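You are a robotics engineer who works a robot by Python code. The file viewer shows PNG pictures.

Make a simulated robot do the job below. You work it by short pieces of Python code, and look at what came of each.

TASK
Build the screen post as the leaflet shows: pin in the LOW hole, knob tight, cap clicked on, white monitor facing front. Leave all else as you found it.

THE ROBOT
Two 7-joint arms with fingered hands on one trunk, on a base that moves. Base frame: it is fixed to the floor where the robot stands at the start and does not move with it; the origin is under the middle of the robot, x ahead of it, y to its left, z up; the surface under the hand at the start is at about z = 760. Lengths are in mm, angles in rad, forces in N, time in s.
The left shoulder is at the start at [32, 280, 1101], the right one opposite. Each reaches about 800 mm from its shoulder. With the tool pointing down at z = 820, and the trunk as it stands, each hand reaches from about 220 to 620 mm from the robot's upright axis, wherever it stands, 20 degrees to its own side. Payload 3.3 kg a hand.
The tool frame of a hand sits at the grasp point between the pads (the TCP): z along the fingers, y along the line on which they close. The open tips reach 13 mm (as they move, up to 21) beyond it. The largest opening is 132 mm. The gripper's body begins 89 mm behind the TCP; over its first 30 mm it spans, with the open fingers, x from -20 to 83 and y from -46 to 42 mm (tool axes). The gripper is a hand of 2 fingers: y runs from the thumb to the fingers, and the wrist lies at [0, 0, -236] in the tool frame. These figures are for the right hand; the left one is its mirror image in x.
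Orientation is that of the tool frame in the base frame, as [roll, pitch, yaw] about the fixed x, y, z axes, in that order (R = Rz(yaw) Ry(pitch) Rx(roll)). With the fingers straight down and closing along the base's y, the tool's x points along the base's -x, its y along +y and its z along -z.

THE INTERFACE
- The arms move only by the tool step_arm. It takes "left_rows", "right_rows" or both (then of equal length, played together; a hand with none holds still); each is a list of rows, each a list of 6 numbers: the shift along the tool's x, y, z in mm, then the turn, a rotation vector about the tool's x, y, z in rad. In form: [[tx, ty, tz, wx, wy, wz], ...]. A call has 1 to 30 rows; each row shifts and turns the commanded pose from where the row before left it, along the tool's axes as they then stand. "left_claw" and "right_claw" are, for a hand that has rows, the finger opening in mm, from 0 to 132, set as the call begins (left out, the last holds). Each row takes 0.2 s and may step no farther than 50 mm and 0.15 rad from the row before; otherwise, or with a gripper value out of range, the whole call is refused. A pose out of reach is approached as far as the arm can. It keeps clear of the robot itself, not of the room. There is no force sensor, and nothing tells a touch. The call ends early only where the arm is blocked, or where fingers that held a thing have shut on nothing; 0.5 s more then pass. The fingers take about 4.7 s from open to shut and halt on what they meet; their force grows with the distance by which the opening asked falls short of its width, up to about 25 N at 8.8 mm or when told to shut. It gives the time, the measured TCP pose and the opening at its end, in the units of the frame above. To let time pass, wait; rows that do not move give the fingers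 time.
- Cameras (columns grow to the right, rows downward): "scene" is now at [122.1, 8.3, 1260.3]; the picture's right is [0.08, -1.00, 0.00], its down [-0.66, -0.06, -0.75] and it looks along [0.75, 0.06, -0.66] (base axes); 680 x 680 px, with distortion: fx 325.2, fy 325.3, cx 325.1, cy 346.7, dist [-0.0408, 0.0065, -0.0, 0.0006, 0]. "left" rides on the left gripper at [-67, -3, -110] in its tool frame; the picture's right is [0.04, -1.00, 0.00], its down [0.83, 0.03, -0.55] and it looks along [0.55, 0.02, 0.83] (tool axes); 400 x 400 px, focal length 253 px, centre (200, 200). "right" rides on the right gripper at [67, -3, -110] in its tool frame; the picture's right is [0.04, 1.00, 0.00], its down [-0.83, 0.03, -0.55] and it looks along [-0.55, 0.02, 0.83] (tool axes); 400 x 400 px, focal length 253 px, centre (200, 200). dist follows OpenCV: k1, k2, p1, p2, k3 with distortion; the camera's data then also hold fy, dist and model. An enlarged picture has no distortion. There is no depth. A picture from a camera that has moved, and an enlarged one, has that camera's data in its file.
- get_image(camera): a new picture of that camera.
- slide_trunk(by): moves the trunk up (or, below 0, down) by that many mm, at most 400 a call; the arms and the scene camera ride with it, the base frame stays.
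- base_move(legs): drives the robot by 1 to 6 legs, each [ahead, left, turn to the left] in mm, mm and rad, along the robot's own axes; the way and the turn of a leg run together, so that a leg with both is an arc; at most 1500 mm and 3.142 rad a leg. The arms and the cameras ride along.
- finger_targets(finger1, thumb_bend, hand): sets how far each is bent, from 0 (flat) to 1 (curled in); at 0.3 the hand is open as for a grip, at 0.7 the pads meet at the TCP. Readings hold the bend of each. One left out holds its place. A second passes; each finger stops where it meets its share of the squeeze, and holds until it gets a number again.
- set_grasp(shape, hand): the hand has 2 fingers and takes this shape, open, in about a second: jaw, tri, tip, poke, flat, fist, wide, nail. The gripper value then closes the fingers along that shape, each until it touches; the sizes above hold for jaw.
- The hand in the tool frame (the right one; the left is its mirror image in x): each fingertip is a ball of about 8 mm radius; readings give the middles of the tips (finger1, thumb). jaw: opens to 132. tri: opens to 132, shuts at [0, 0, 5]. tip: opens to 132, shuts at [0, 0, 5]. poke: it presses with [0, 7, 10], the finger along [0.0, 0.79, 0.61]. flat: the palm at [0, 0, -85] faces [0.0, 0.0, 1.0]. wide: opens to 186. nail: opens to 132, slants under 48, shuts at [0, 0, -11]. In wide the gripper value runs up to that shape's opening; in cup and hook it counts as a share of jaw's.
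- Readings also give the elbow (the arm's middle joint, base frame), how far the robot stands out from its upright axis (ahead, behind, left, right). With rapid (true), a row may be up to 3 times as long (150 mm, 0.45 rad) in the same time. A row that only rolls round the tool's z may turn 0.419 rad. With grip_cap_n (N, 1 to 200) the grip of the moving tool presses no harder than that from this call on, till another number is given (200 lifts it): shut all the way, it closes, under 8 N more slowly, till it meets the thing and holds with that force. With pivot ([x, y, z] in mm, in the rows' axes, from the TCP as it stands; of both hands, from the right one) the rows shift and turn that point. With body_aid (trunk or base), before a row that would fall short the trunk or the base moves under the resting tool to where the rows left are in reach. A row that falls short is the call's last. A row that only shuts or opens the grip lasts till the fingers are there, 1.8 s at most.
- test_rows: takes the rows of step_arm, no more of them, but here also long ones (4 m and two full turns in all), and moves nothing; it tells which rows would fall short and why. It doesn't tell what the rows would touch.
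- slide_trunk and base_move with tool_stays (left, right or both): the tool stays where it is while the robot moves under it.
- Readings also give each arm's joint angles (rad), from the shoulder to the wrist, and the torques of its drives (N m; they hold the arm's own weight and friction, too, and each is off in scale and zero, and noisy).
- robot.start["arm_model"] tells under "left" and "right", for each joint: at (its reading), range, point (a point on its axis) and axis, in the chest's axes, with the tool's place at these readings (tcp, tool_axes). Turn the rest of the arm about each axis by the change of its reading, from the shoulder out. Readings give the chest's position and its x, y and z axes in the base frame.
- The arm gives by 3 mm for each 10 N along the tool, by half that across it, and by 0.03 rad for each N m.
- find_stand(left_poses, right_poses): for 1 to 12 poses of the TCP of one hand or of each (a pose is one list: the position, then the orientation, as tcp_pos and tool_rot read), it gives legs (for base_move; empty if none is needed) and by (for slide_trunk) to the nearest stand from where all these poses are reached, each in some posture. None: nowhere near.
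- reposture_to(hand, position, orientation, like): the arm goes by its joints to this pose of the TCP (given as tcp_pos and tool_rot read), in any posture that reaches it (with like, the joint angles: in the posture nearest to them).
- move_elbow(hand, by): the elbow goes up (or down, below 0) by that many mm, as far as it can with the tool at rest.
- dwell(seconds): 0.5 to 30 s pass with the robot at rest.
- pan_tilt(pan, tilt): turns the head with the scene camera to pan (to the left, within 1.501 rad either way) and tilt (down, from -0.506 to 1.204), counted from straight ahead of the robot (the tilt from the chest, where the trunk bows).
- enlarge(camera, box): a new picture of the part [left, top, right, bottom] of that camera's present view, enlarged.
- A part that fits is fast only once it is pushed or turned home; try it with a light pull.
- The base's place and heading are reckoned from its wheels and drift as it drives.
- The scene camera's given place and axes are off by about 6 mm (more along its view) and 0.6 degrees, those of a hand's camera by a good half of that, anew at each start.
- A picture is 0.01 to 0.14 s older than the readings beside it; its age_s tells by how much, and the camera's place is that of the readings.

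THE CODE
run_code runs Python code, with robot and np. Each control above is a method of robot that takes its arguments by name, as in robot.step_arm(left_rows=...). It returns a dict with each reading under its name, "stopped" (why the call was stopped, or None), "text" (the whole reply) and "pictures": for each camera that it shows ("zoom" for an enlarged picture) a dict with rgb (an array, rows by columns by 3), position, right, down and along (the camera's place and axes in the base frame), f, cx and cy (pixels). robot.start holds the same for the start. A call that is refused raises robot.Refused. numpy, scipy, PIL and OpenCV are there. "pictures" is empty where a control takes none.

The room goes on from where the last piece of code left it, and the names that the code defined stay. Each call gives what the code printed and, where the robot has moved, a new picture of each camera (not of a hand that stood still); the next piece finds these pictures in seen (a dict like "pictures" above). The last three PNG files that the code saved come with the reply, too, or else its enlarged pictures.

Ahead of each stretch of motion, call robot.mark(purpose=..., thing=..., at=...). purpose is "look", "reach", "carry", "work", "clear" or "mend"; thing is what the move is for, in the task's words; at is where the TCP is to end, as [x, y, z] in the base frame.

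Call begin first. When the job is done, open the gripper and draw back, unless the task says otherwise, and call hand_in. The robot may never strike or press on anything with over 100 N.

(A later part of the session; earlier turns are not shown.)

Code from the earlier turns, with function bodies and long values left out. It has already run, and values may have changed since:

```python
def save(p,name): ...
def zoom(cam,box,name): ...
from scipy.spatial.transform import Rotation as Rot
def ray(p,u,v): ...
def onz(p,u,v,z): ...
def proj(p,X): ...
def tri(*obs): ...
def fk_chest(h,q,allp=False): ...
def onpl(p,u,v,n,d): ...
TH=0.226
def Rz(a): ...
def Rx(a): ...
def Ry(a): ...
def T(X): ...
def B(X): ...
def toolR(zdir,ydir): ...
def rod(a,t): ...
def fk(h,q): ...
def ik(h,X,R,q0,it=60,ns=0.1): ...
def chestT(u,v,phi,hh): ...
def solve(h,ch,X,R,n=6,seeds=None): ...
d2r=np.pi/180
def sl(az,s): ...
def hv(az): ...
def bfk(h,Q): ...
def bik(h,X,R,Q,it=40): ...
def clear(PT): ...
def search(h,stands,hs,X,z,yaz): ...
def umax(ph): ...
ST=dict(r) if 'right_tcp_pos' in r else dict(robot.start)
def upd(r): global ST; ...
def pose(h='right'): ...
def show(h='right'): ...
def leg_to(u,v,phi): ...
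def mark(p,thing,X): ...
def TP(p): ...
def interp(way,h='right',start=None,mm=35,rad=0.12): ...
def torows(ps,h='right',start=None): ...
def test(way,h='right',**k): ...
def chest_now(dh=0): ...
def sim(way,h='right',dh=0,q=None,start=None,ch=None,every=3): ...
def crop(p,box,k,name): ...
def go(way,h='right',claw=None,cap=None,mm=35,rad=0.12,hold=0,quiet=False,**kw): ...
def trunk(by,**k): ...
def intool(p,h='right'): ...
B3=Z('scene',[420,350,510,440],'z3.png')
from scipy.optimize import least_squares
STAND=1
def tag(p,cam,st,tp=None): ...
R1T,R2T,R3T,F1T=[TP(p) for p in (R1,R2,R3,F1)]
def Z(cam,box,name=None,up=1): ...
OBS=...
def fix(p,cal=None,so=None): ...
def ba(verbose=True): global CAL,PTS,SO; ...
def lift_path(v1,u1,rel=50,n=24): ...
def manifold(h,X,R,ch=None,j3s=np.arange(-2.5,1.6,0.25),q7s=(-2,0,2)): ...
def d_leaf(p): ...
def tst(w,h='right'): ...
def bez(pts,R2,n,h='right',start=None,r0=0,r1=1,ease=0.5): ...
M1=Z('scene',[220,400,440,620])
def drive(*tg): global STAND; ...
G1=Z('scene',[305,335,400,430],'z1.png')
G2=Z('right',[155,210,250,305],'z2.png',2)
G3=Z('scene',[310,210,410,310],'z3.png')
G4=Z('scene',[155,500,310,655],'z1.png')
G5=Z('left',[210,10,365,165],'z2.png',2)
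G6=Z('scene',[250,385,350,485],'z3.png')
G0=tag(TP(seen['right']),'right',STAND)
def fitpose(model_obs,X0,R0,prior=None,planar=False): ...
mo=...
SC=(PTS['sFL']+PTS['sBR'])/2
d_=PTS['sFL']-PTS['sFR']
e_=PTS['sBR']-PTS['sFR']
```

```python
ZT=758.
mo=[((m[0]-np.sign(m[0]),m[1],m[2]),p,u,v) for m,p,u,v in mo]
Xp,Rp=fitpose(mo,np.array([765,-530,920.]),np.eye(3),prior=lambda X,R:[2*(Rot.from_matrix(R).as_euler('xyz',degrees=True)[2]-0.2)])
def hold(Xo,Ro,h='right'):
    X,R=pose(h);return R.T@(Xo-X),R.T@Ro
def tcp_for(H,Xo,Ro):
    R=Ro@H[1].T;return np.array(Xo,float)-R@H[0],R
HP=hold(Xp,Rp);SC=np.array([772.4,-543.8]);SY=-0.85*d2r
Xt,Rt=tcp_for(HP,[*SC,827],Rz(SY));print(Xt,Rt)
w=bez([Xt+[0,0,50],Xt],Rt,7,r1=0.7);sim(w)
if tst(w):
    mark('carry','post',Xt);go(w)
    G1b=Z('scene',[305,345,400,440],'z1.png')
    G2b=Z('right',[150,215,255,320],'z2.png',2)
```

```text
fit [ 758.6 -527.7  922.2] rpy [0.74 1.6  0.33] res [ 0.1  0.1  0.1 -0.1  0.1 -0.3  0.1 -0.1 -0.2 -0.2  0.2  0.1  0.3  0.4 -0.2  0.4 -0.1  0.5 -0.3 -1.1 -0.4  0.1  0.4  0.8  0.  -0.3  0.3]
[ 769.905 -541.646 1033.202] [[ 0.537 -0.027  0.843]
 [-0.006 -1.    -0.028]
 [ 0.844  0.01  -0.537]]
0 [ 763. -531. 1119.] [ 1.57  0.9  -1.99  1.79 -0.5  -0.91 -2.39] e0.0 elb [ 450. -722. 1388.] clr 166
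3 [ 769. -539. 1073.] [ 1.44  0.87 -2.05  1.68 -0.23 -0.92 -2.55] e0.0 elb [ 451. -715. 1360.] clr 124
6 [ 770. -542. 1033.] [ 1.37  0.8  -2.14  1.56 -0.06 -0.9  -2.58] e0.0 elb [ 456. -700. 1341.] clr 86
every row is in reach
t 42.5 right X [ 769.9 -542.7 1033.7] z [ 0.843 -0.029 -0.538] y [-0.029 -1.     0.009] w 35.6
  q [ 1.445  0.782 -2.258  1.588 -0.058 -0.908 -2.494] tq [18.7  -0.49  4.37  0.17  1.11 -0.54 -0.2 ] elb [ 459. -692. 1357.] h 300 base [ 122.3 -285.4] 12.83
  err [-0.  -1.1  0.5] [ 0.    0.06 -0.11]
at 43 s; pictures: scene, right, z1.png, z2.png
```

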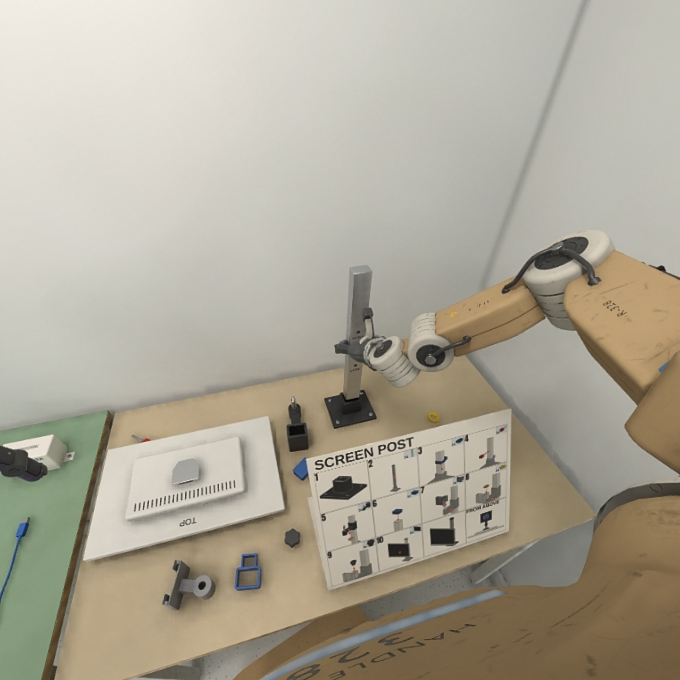

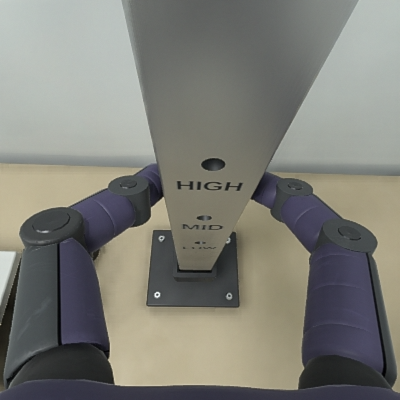

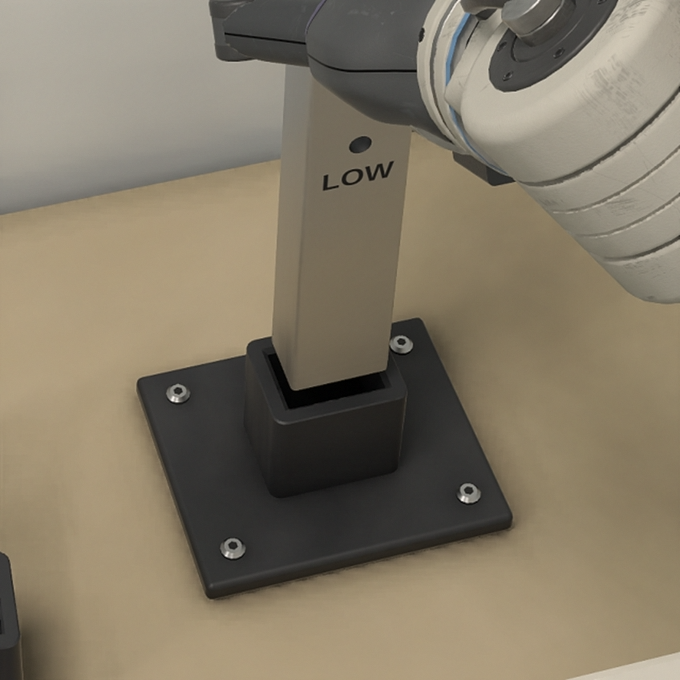

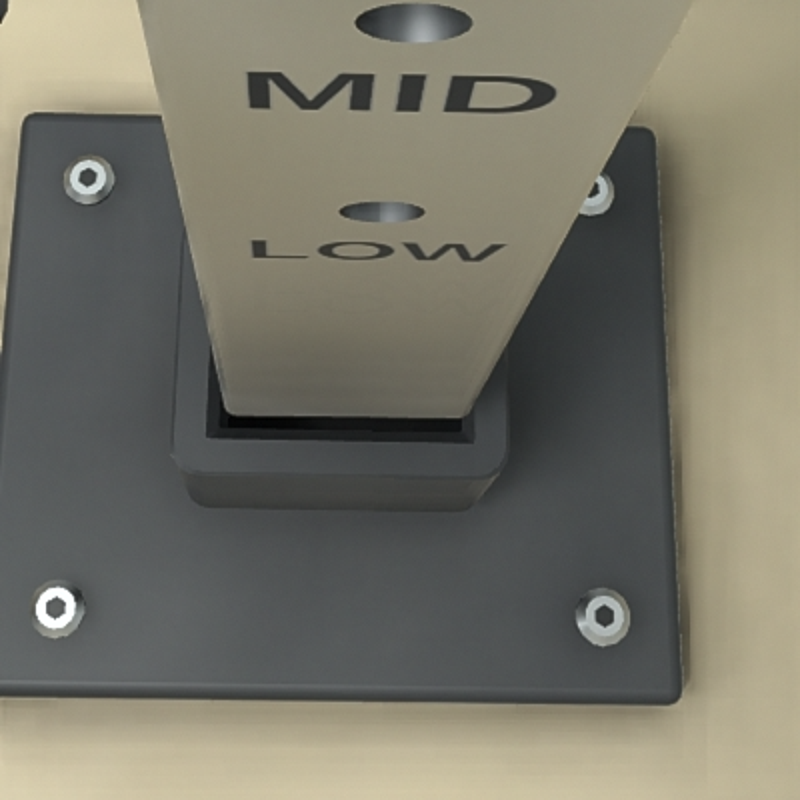

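```python
def trf(*obs): return tri(*[(fix(p),u,v) for p,u,v in obs])
a1=trf((G1b,292,391),(G2b,225,415));a2=trf((G1b,388,369),(G2b,470,418));b1=trf((G1b,285,412),(G2b,206,437));b2=trf((G1b,392,388),(G2b,475,441))
print(a1,a2,b1,b2)
off=(a1[0]+a2[0]-b1[0]-b2[0])/2;print(off)
OBS['sFL'].append((G2b,57,608));OBS['sFR'].append((G2b,604,616));OBS['sBL'].append((G2b,88,177))
dx=np.array([2-off[0],-off[1],0]);print(dx)
mark('carry','post',Xt+dx+[0,0,-30])
if np.abs(dx).max()<3:
    go([(Xt+dx+[0,0,-4],Rt,4),(Xt+dx+[0,0,-26],Rt,4)])
    G1c=Z('scene',[305,345,400,440],'z1.png')
    G2c=Z('right',[150,215,255,320],'z2.png',2)
```

```text
(array([ 760.392, -524.972,  826.013]), [0.3, 0.3]) (array([ 759.964, -564.991,  826.222]), [0.3, 0.3]) (array([ 758.192, -521.623,  816.635]), [0.4, 0.4]) (array([ 757.697, -566.578,  816.363]), [0.3, 0.3])
[ 2.234 -0.881  9.619]
[-0.234  0.881  0.   ]
t 44.5 right X [ 769.4 -541.9 1009. ] z [ 0.843 -0.029 -0.538] y [-0.029 -1.     0.009] w 35.6
  q [ 1.386  0.735 -2.292  1.51   0.019 -0.894 -2.498] tq [17.65 -0.44  4.07  0.4   1.04 -0.59 -0.16] elb [ 462. -681. 1341.] h 300 base [ 122.4 -285.4] 12.83
  err [-0.2 -1.1  1.8] [ 0.    0.06 -0.11]
at 45 s; pictures: scene, right, z1.png, z2.png
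```

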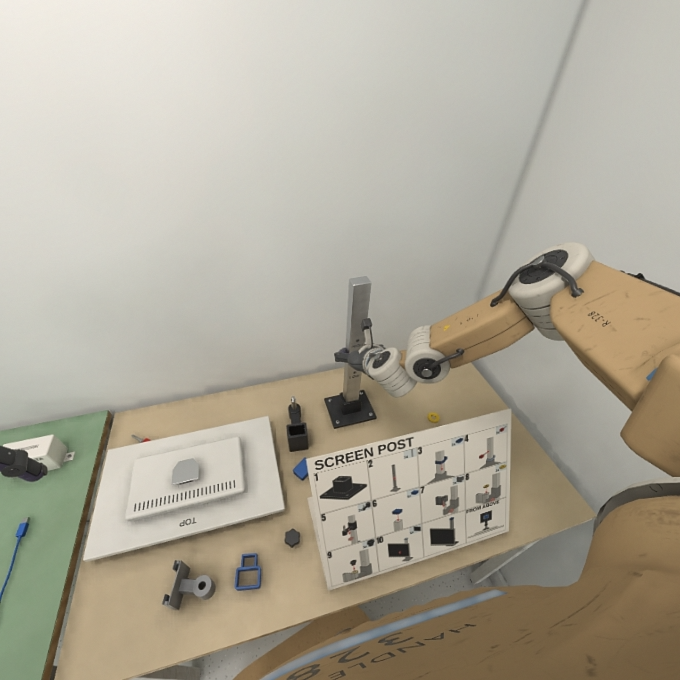

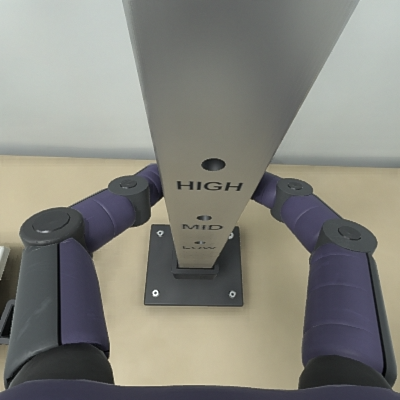

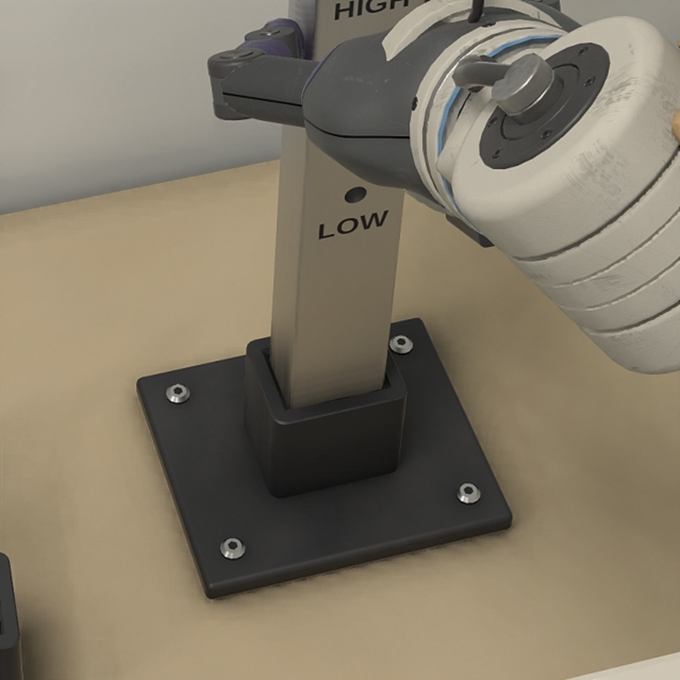

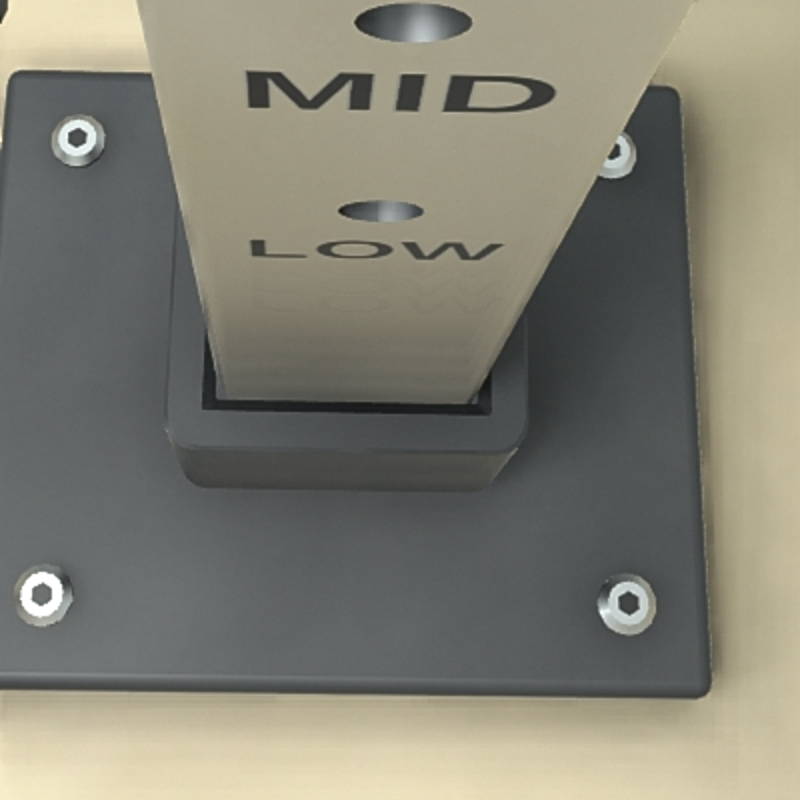

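```python
w=[(Xt+dx+[0,0,-56],Rt,6),(Xt+dx+[0,0,-66],Rt,3)];sim(w,every=5)
mark('work','post',Xt+dx+[0,0,-61])
go(w)
G1d=Z('scene',[305,345,400,440],'z1.png')
G2d=Z('right',[150,215,255,320],'z2.png',2)
print(ST['right_fingertips'])
```

```text
0 [ 769. -542. 1004.] [ 1.32  0.74 -2.21  1.47  0.03 -0.87 -2.56] e0.0 elb [ 460. -684. 1327.] clr 59
5 [ 770. -541.  977.] [ 1.24  0.69 -2.2   1.36  0.1  -0.84 -2.59] e0.0 elb [ 458. -673. 1307.] clr 37
9 [ 770. -541.  967.] [ 1.21  0.67 -2.2   1.32  0.12 -0.83 -2.59] e0.0 elb [ 457. -668. 1299.] clr 29
t 46.7 right X [ 769.1 -541.5  974.1] z [ 0.849 -0.032 -0.528] y [-0.034 -0.999  0.007] w 35.4
  q [ 1.272  0.667 -2.288  1.361  0.108 -0.86  -2.512] tq [ 6.87 -1.02  0.64  2.54 -0.65  1.2  -0.15] elb [ 462. -666. 1314.] h 299 base [ 122.3 -285.4] 12.83
  err [-0.6 -0.7  6.9] [ 0.14 -0.63 -0.38]
[[0.2, 26.6, 5.6], [-0.3, -24.1, 4.3]]
at 47 s; pictures: scene, right, z1.png, z2.png
```

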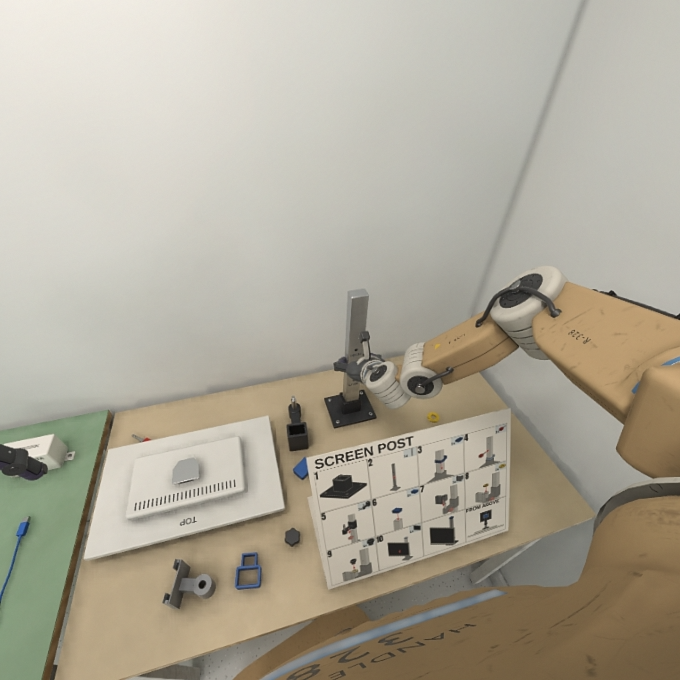

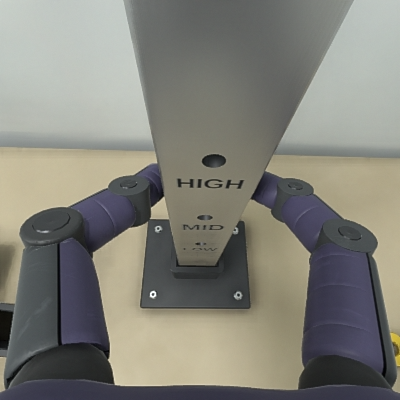

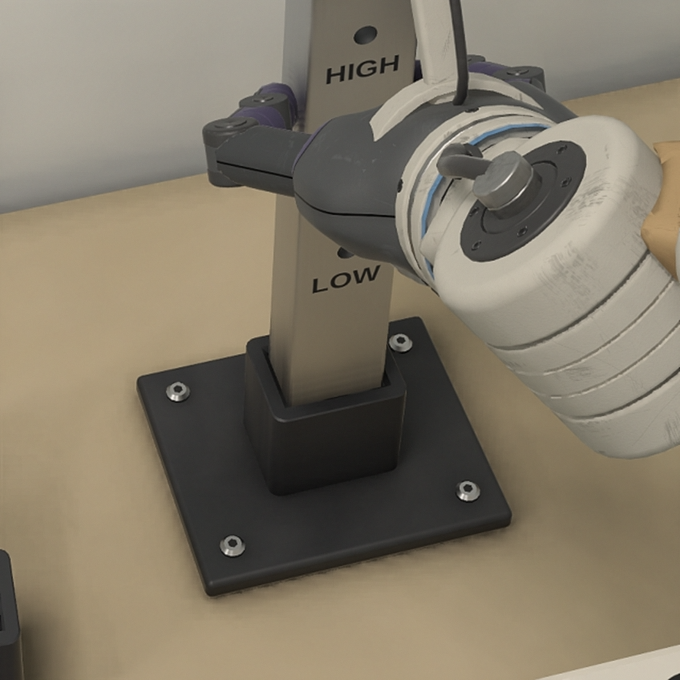

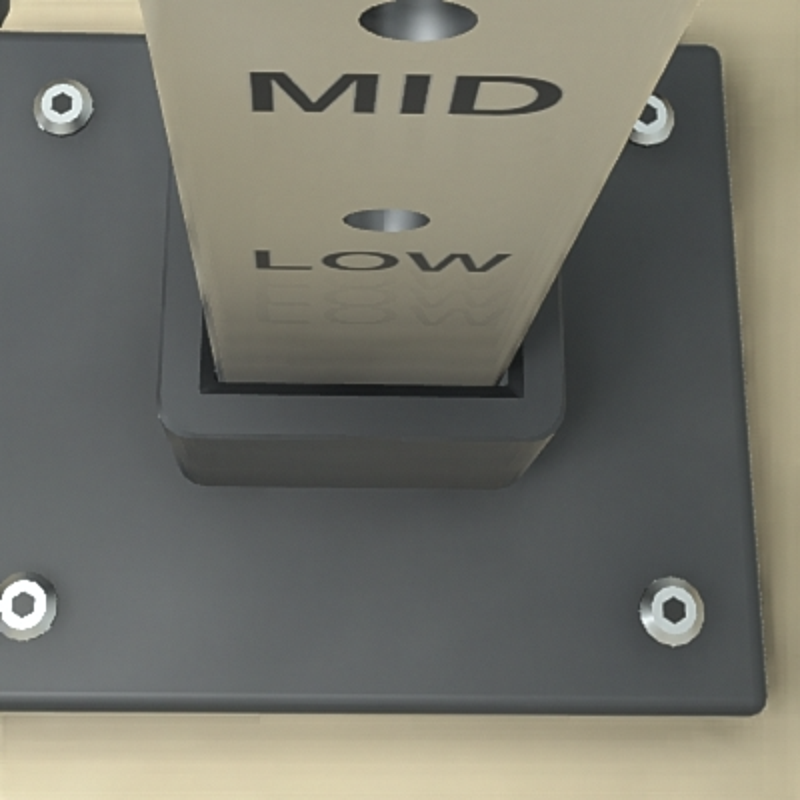

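```python
print('HIGH',trf((G1d,365.5,35.5),(tag(TP(seen['right']),'right',STAND),214,161.5)))
OBS['sFL'].append((G2d,23,605));OBS['sFR'].append((G2d,674,610));OBS['sBL'].append((G2d,62,104))
def base():
    b=ST['robot x, y, heading'];return T([b[0],b[1],0]),b[2]-TH
bc,ph=base()
Xpark=bc+Rz(ph)@np.array([385,-80,1330]);Rpark=Rz(ph)@toolR(sl(72,76),hv(-18))
X0=Xt+dx+[0,0,-60]
mark('clear','post',Xpark)
go([(X0,Rt)],claw=70,quiet=True)
K1=Z('right',[0,0,400,400]);K2=Z('right',[150,215,255,320],'z2.png',2)
w=bez([X0+[-70,0,70],(640,-530,1250),Xpark],Rpark,16,r0=0.25);sim(w)
if tst(w): go(w,claw=100)
K3=Z('scene',[320,280,400,360],'z1.png');K4=Z('scene',[305,345,400,440],'z3.png')
```

```text
HIGH (array([ 759.577, -543.864, 1012.697]), [0.0, 0.0])
  err [-0.4 -2.5  0.8] [-0.09 -0.   -0.31]
0 [ 764. -541.  979.] [ 1.26  0.7  -2.22  1.4   0.1  -0.87 -2.58] e0.0 elb [ 459. -676. 1310.] clr 35
3 [ 742. -540. 1008.] [ 1.33  0.79 -2.22  1.61  0.09 -0.97 -2.62] e0.0 elb [ 454. -699. 1329.] clr 53
6 [ 712. -533. 1058.] [ 1.45  0.93 -2.26  1.89  0.13 -1.04 -2.74] e0.0 elb [ 439. -732. 1358.] clr 83
8 [ 689. -523. 1101.] [ 1.5   1.14 -2.27  2.05  0.32 -0.82 -3.  ] e18.3 elb [ 400. -776. 1370.] clr 113
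9 [ 676. -514. 1124.] [ 1.49  1.25 -2.19  2.12  0.26 -0.69 -3.  ] e35.7 elb [ 376. -796. 1374.] clr 132
10 [ 663. -504. 1148.] [ 1.44  1.35 -2.04  2.17  0.16 -0.56 -3.  ] e45.0 elb [ 353. -811. 1375.] clr 151
11 [ 649. -491. 1172.] [ 1.38  1.42 -1.88  2.21  0.05 -0.44 -3.  ] e48.5 elb [ 335. -821. 1377.] clr 171
12 [ 635. -476. 1195.] [ 1.33  1.47 -1.75  2.24 -0.04 -0.32 -3.  ] e48.8 elb [ 325. -826. 1381.] clr 190
13 [ 621. -458. 1218.] [ 1.31  1.49 -1.64  2.26 -0.11 -0.21 -3.  ] e47.5 elb [ 320. -828. 1384.] clr 208
14 [ 606. -437. 1239.] [ 1.3   1.48 -1.55  2.28 -0.17 -0.12 -3.  ] e45.4 elb [ 321. -828. 1386.] clr 225
15 [ 591. -415. 1259.] [ 1.31  1.46 -1.48  2.29 -0.22 -0.05 -3.  ] e42.9 elb [ 328. -825. 1386.] clr 241
16 [ 577. -392. 1276.] [ 1.33  1.42 -1.44  2.29 -0.26  0.01 -3.  ] e40.1 elb [ 339. -820. 1386.] clr 255
17 [ 562. -367. 1291.] [ 1.37  1.36 -1.42  2.3  -0.29  0.05 -3.  ] e37.4 elb [ 353. -812. 1386.] clr 266
18 [ 549. -342. 1304.] [ 1.41  1.3  -1.42  2.29 -0.31  0.07 -3.  ] e35.0 elb [ 370. -801. 1386.] clr 276
19 [ 536. -319. 1315.] [ 1.46  1.23 -1.45  2.28 -0.31  0.09 -3.  ] e33.0 elb [ 387. -789. 1389.] clr 285
20 [ 525. -297. 1324.] [ 1.51  1.16 -1.49  2.27 -0.29  0.09 -3.  ] e31.4 elb [ 403. -776. 1393.] clr 291
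21 [ 515. -278. 1330.] [ 1.57  1.09 -1.55  2.25 -0.26  0.1  -3.  ] e30.1 elb [ 417. -763. 1400.] clr 296
right hand would fall short: row 10, 11, 12, 13 (row 10: joint 3, 7 at its end (1 is at the shoulder); short by 19.0 mm and 0.087 rad; another posture of the arm reaches the last pose; with body_aid the robot looks for a place from which the rows are in reach)
at 48 s; pictures: scene, right, z2.png, z1.png, z3.png
```

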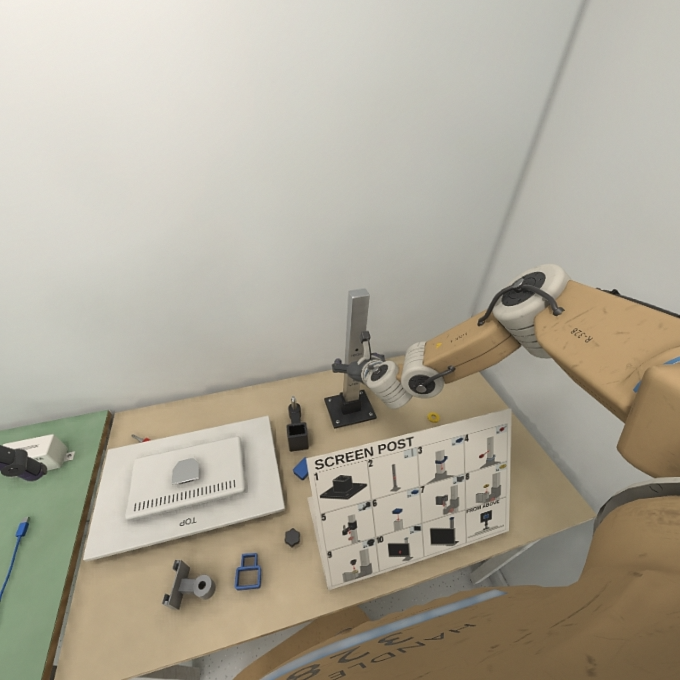

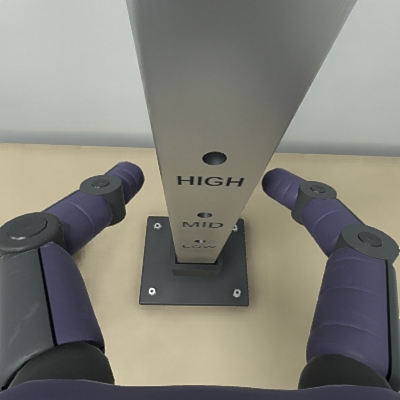

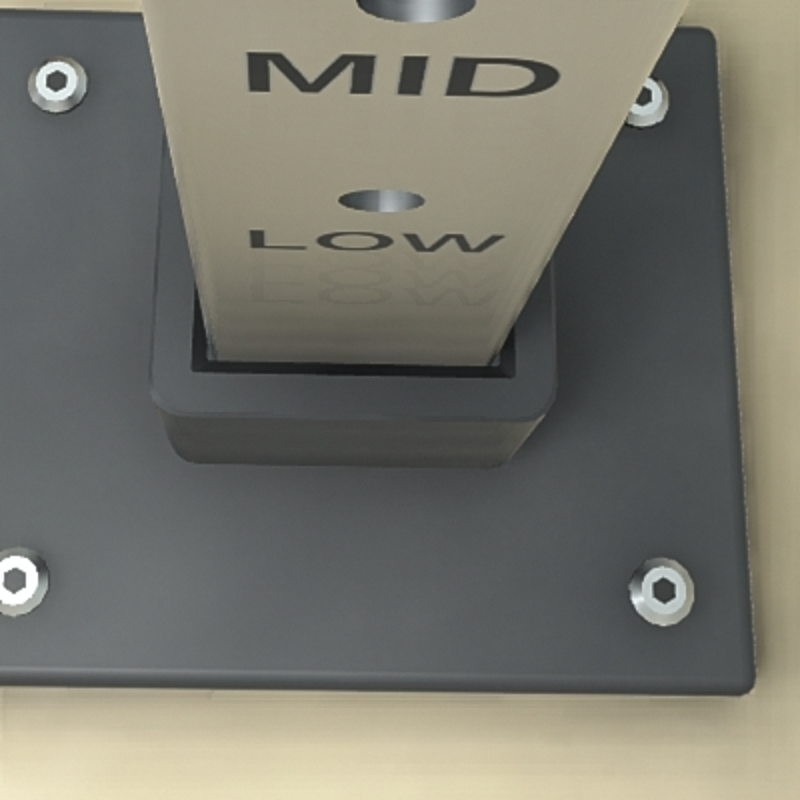

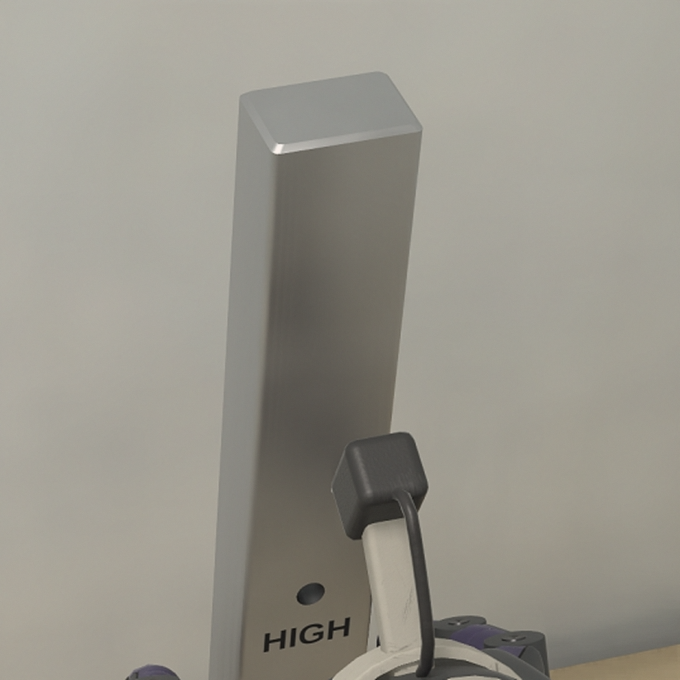

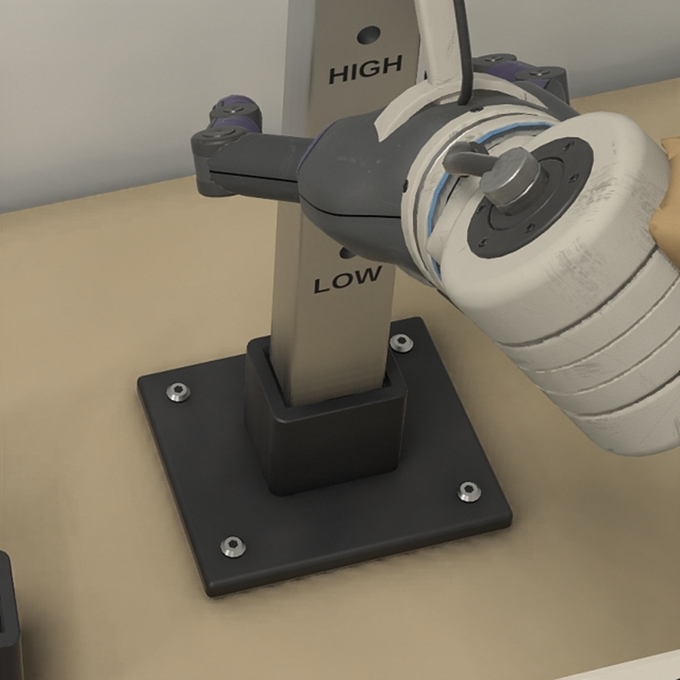

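```python
Rpark=Rz(ph)@toolR(sl(62,70),hv(-28))@Rz(0.45);Xpark=bc+Rz(ph)@np.array([390,-80,1300])
w=bez([X0+[-70,0,70],(640,-530,1250),Xpark],Rpark,16,r0=0.22);sim(w,every=4)
print('cam axis in robot frame',Rz(-ph)@Rpark@np.array([-.55,.02,.83]))
mark('clear','post',Xpark)
if tst(w): go(w,claw=100)
K5=Z('scene',[320,280,400,360],'z1.png');K6=Z('scene',[305,345,400,440],'z2.png');K7=Z('scene',[400,385,465,450],'z3.png')
```

```text
0 [ 762. -541.  981.] [ 1.26  0.71 -2.23  1.42  0.1  -0.88 -2.58] e0.0 elb [ 459. -678. 1311.] clr 36
4 [ 718. -535. 1047.] [ 1.41  0.92 -2.22  1.84  0.1  -1.02 -2.71] e0.0 elb [ 440. -728. 1352.] clr 77
8 [ 655. -496. 1159.] [ 1.32  1.38 -1.71  2.21 -0.2  -0.55 -2.91] e0.0 elb [ 348. -814. 1375.] clr 175
12 [ 582. -395. 1257.] [ 1.33  1.36 -1.34  2.36 -0.48 -0.2  -2.71] e0.0 elb [ 353. -812. 1385.] clr 258
16 [ 520. -277. 1300.] [ 1.34  1.03 -1.22  2.36 -0.55 -0.21 -2.6 ] e0.0 elb [ 425. -751. 1368.] clr 285
cam axis in robot frame [ 0.09   0.64  -0.757]
every row is in reach
t 52.2 right X [ 518.4 -278.9 1302.2] z [ 0.245  0.906 -0.346] y [ 0.83  -0.381 -0.408] w 99.7
  q [ 1.878  1.049 -1.916  2.384 -0.206 -0.202 -2.571] tq [10.49 -2.86  3.8   0.47  1.05  0.08 -0.15] elb [ 417. -754. 1440.] h 300 base [ 122.4 -285.4] 12.83
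  err [-1.9 -2.1  2.2] [-0.24  0.08  0.01]
at 52 s; pictures: scene, right, z1.png, z2.png, z3.png
```

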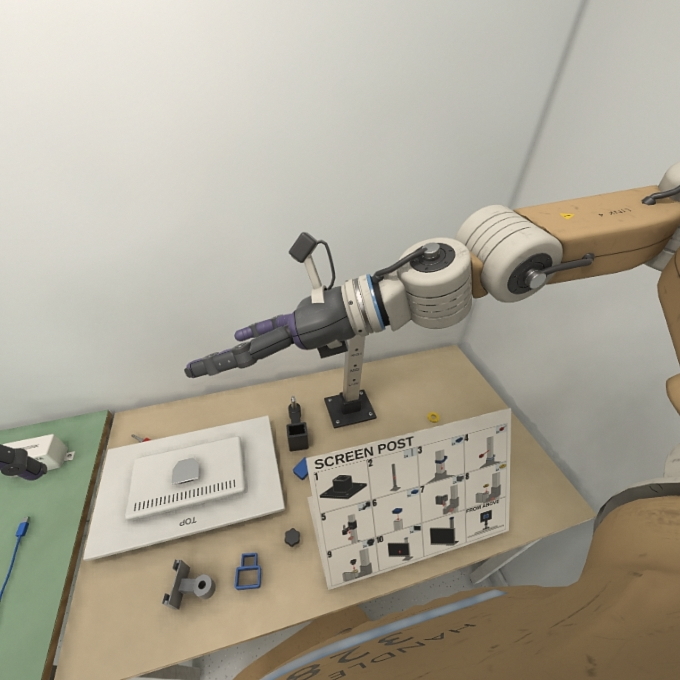

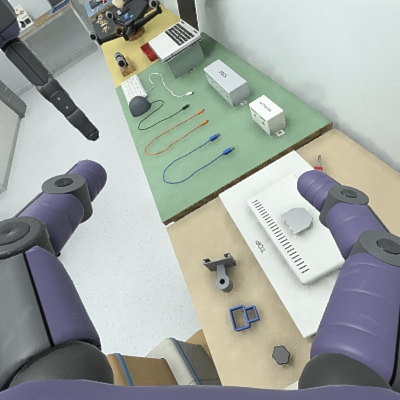

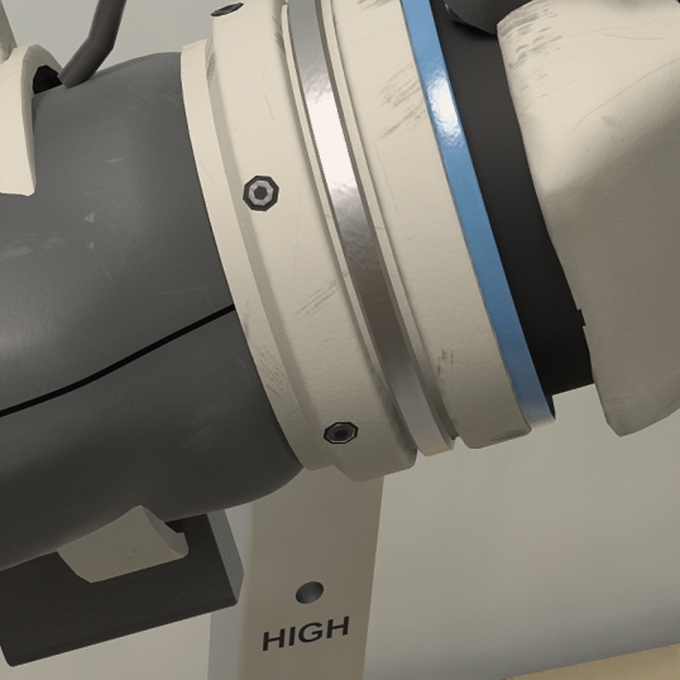

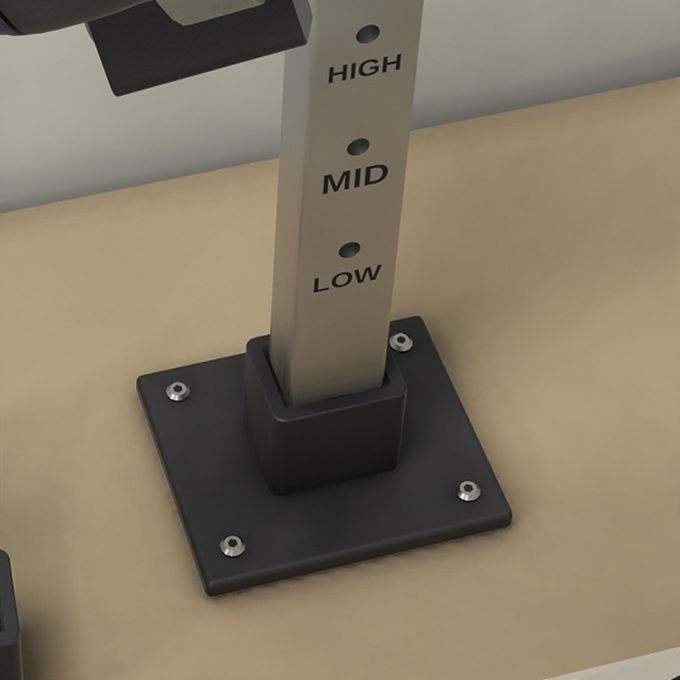

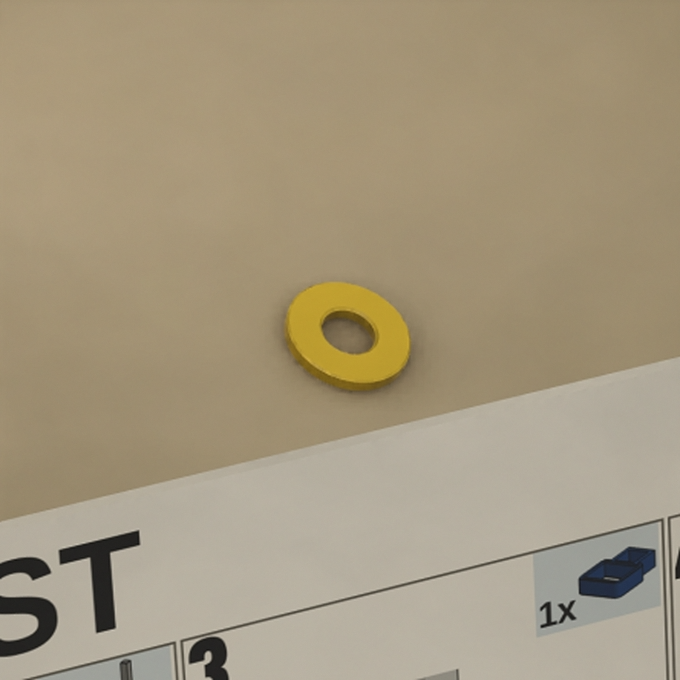

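```python
WA=onz(fix(K7),349,330,ZT+5);print('washer',WA,np.linalg.norm(onz(fix(K7),287,320,ZT+5)-onz(fix(K7),411,344,ZT+5)))
print(ST['stands out'])
for q,p in manifold('right',*pose(),q7s=(-2,)): print(q.round(2),((p[3]-bc)@Rz(ph)).round(),((p[4]-bc)@Rz(ph)).round())
pu,pv=773,-544
tasks=[('clipP',(425,-206,768),sl(-10,35),80),('clipT',(pu,pv,1195),sl(0,35),90),('clipL',(pu,pv,830),sl(0,35),90),('pinP',(808,30,768),sl(48,25),138),('pin',(pu-40,pv,903),sl(0,25),90),('armP',(740,-378,785),sl(175,20),85),('armT',(pu-37,pv,1210),sl(0,20),90),('capP',(622,-372,768),sl(0,0),45),('cap',(pu,pv,1190),sl(0,10),90),('headP',(432,-90,780),sl(0,0),0),('wash',(WA[0],WA[1],772),sl(0,0),0),('knobP',(470,-307,780),sl(-90,15),0),('knob',(pu-85,pv,1000),sl(0,0),90),('monP',(545,-95,795),sl(0,66),0.01),('mon',(pu-165,pv,1080),sl(0,0),0)]
print(' '*22,' '.join('%9s'%t[0] for t in tasks))
h='left';stands=[(122,v,p*d2r) for p in (-45,-52,-58) for v in (-380,-420,-460)]
res=[search(h,stands,[0,100,200,290,370],*t[1:]) for t in tasks]
for i,st in enumerate(stands):
    print('%5s %4d %5d %4d :'%(h,st[0],st[1],round(st[2]/d2r)),' '.join('%5.2f/%3d'%(r[0][i],r[1][i]) for r in res))
```

```text
washer [ 674.633 -769.094  763.   ] 33.997071572682316
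[447.0, 294.0, 443.0, 586.0]
[ 2.26  0.87 -2.5   2.37  0.18 -0.2  -2.56] [ 189. -496. 1511.] [ 265. -341. 1410.]
[ 2.1   0.97 -2.25  2.37 -0.01 -0.19 -2.57] [ 187. -512. 1478.] [ 265. -341. 1410.]
[ 1.93  1.03 -2.    2.37 -0.16 -0.2  -2.57] [ 186. -520. 1450.] [ 265. -341. 1409.]
[ 1.74  1.06 -1.75  2.37 -0.29 -0.2  -2.58] [ 186. -524. 1424.] [ 265. -341. 1409.]
[ 1.55  1.06 -1.5   2.37 -0.41 -0.2  -2.59] [ 186. -525. 1400.] [ 266. -341. 1409.]
[ 1.36  1.05 -1.25  2.37 -0.54 -0.2  -2.59] [ 188. -522. 1375.] [ 266. -341. 1409.]
[ 1.18  1.   -1.    2.37 -0.68 -0.2  -2.6 ] [ 190. -516. 1348.] [ 266. -341. 1409.]
[ 1.01  0.92 -0.75  2.36 -0.85 -0.21 -2.6 ] [ 194. -504. 1317.] [ 266. -341. 1409.]
[ 0.87  0.79 -0.5   2.36 -1.06 -0.21 -2.61] [ 200. -481. 1282.] [ 266. -341. 1409.]
[ 0.77  0.6  -0.25  2.36 -1.33 -0.22 -2.62] [ 210. -442. 1246.] [ 267. -342. 1409.]
[-0.71  2.54  0.25  2.37  0.58 -0.2  -2.54] [ 200. -442. 1569.] [ 266. -341. 1410.]
[-0.8   2.35  0.5   2.37  0.3  -0.2  -2.56] [ 192. -481. 1532.] [ 265. -341. 1410.]
[-0.95  2.22  0.75  2.37  0.09 -0.19 -2.56] [ 188. -504. 1496.] [ 265. -341. 1410.]
[-1.11  2.14  1.    2.37 -0.08 -0.19 -2.57] [ 186. -516. 1466.] [ 265. -341. 1410.]
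                           clipP     clipT     clipL      pinP       pin      armP      armT      capP       cap     headP      wash     knobP      knob      monP       mon
 left  122  -380  -45 :  0.48/370  0.22/370  0.61/200  0.64/200  0.63/290  0.27/100  0.15/370  0.55/290  0.23/370  0.93/370 -1.00/  0  0.52/290  0.49/370  0.01/290  0.26/370
 left  122  -420  -45 :  0.48/370  0.17/370  0.61/200  0.64/100  0.55/290  0.21/100  0.17/370  0.55/290  0.10/370  0.93/370 -1.00/  0  0.52/290  0.41/370  0.01/290  0.27/370
 left  122  -460  -45 :  0.48/370  0.14/370  0.66/290  0.64/100  0.78/370  0.16/100  0.16/370  0.55/290  0.17/370  0.91/370 -1.00/  0  0.52/370  0.31/370  0.01/290  0.27/370
 left  122  -380  -52 :  0.48/370  0.13/370  0.66/200  0.64/200  0.57/370  0.17/200  0.14/370  0.55/290  0.12/370  0.92/370 -1.00/  0  0.52/290  0.37/370  0.01/290  0.28/200
 left  122  -420  -52 :  0.48/370  0.11/370  0.68/290  0.64/200  0.81/370  0.38/200  0.13/370  0.55/290  0.15/370  0.86/370 -1.00/  0  0.52/290  0.30/370  0.01/290  0.28/290
 left  122  -460  -52 :  0.49/370  0.09/370  0.68/290  0.64/100  0.79/370  0.36/200  0.11/370  0.55/290  0.14/370  0.80/370 -0.45/  0  0.52/370  0.32/370  0.01/290  0.25/370
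 left  122  -380  -58 :  0.48/370  0.09/370  0.68/290  0.64/200  0.79/370  0.37/200  0.11/370  0.55/290  0.13/370  0.83/370 -1.00/  0  0.52/370  0.30/370  0.01/290  0.26/290
 left  122  -420  -58 :  0.49/370  0.06/370  0.68/290  0.64/100  0.76/370  0.36/200  0.08/370  0.55/290  0.12/370  0.77/370 -0.37/  0  0.52/370  0.32/370  0.01/290  0.25/370
 left  122  -460  -58 :  0.43/370  0.04/370  0.68/290  0.64/  0  0.77/370  0.37/200  0.04/370  0.55/200  0.08/370  0.71/370 -0.08/100  0.52/290  0.33/370  0.01/290  0.23/370
at 52 s; pictures: none, as the robot has not moved
```

```python
mark('reach','blue clip',(425,-206,772))
drive((119,-335,-18),(119,-385,-48));show('left');show('right')
upd(robot.pan_tilt(pan=0.85,tilt=0.8));
```

```text
t 55.7 left X [ 509.1 -512.5 1268.5] z [-0.001  0.002 -1.   ] y [0.734 0.679 0.001] w 131.7
  q [ 2.25   0.452 -1.815  1.866 -1.461  0.597 -1.768] tq [10.85 -0.94  4.03 -1.98  0.16  0.02 -0.03] elb [ 561. -303. 1568.] h 299 base [ 118.9 -390.1] -47.44
t 55.7 right X [ 324.  -727.2 1302.6] z [ 0.908  0.235 -0.346] y [ 0.082 -0.911 -0.405] w 99.7
  q [ 1.878  1.047 -1.916  2.384 -0.206 -0.202 -2.569] tq [10.36 -2.68  3.87  0.2   1.01  0.07 -0.15] elb [-137. -878. 1443.] h 299 base [ 118.9 -390.1] -47.44
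at 58 s; pictures: scene, right, left
```

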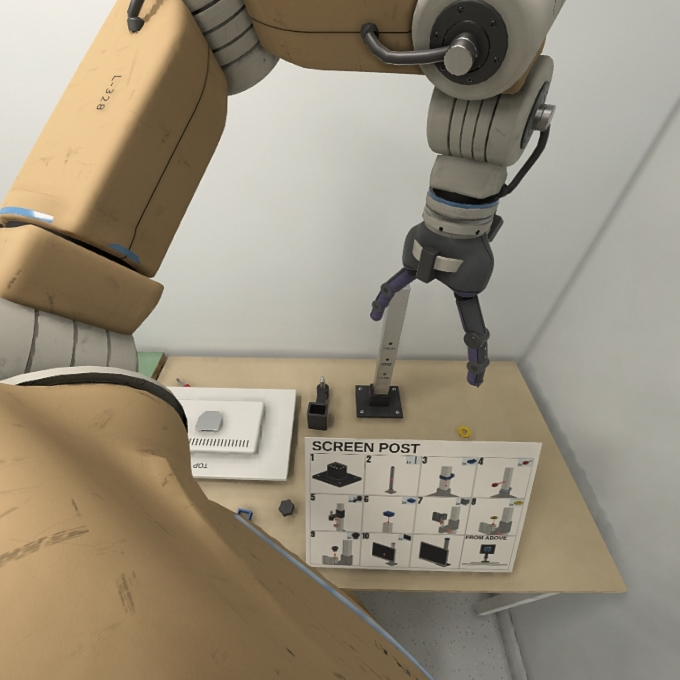

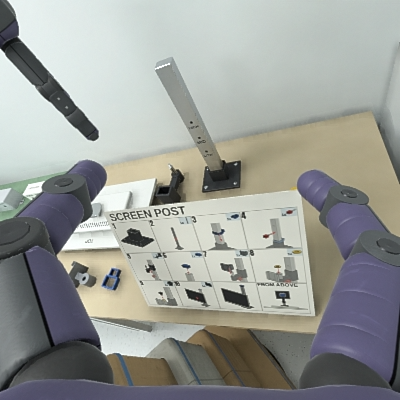

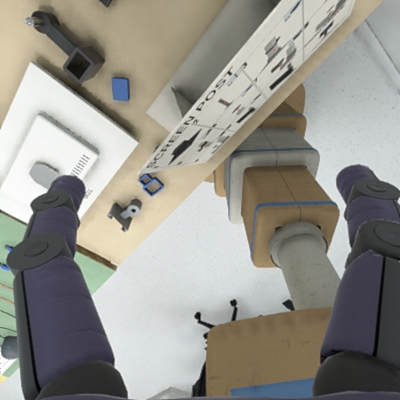

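```python
S5=tag(TP(seen['scene']),'scene',STAND);Q0=tag(TP(seen['right']),'right',STAND);Q9=tag(TP(seen['left']),'left',STAND)
Q1=Z('scene',[290,320,410,440],'z1.png')
Q2=Z('right',[150,110,250,210],'z2.png',2)
Q3=Z('left',[10,0,160,150],'z3.png',2)
```

```text
at 58 s; pictures: z1.png, z2.png, z3.png
```

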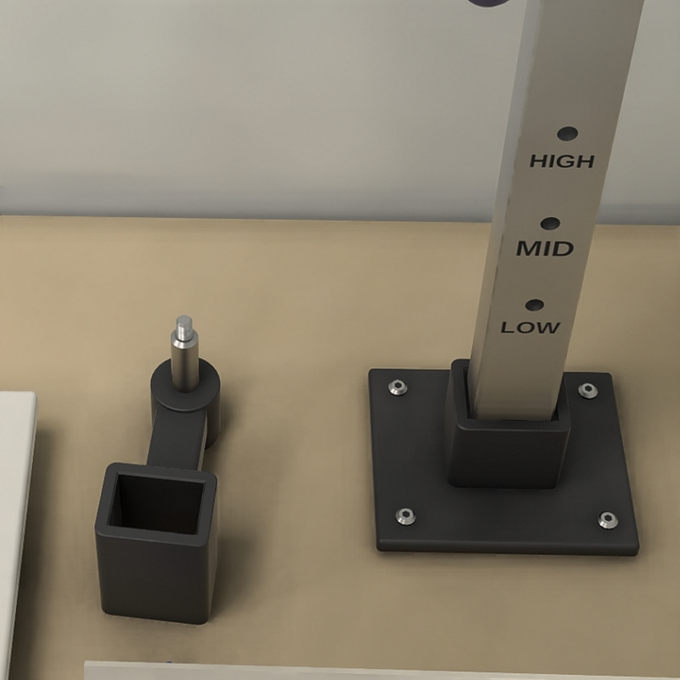

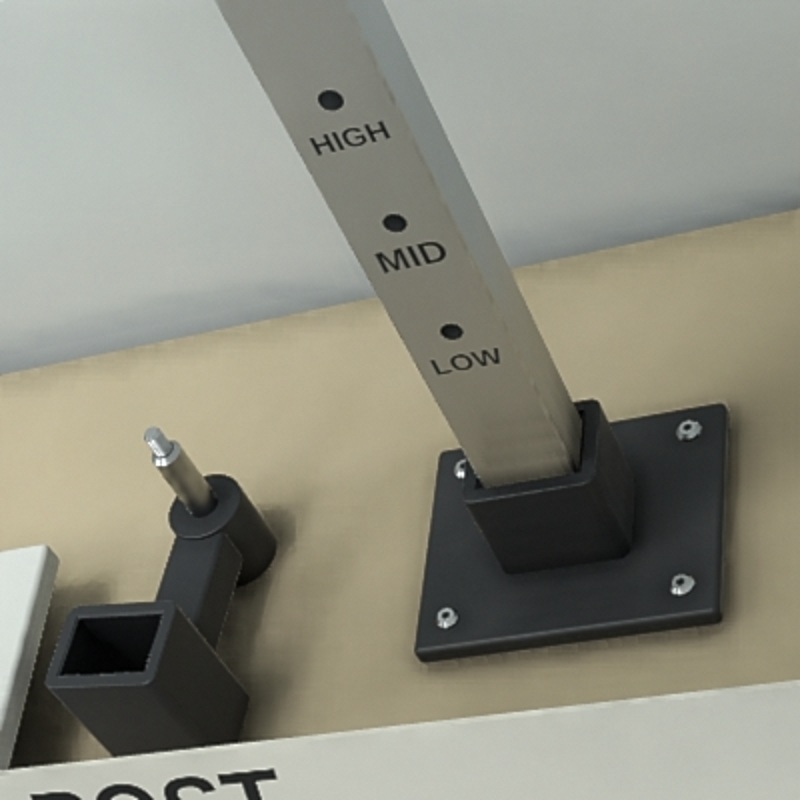

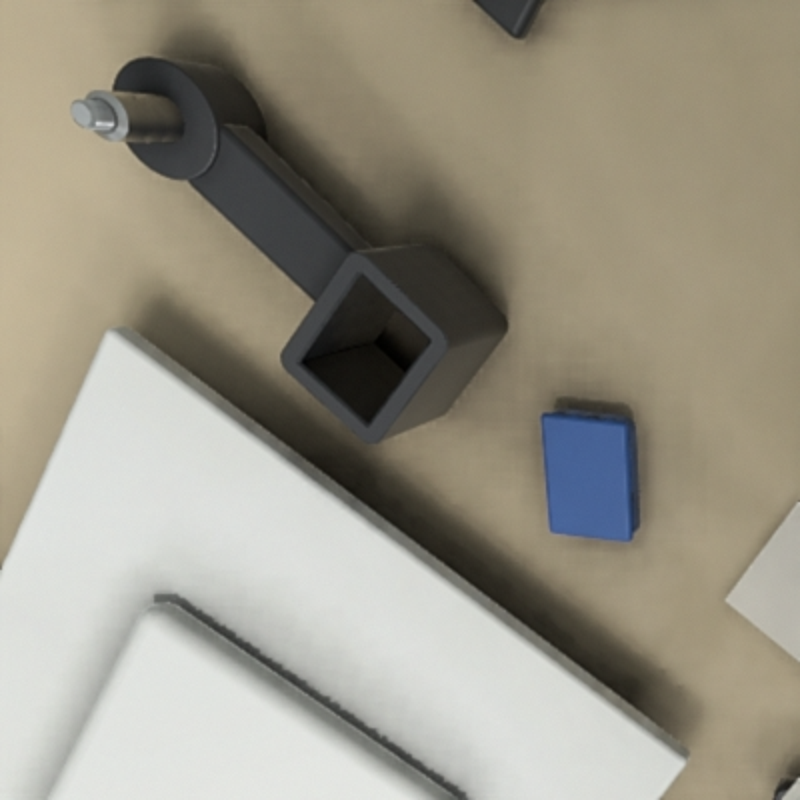

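```python
Q4=Z('left',[95,155,180,240],'z1.png',2)
Q5=Z('right',[70,40,190,160],'z2.png',2)
Q6=Z('scene',[360,265,500,405],'z3.png')
print(ST['left_fingertips'])
```

```text
[[-0.4, 73.9, 4.7], [-0.6, -74.6, 4.9]]
at 58 s; pictures: z1.png, z2.png, z3.png
```

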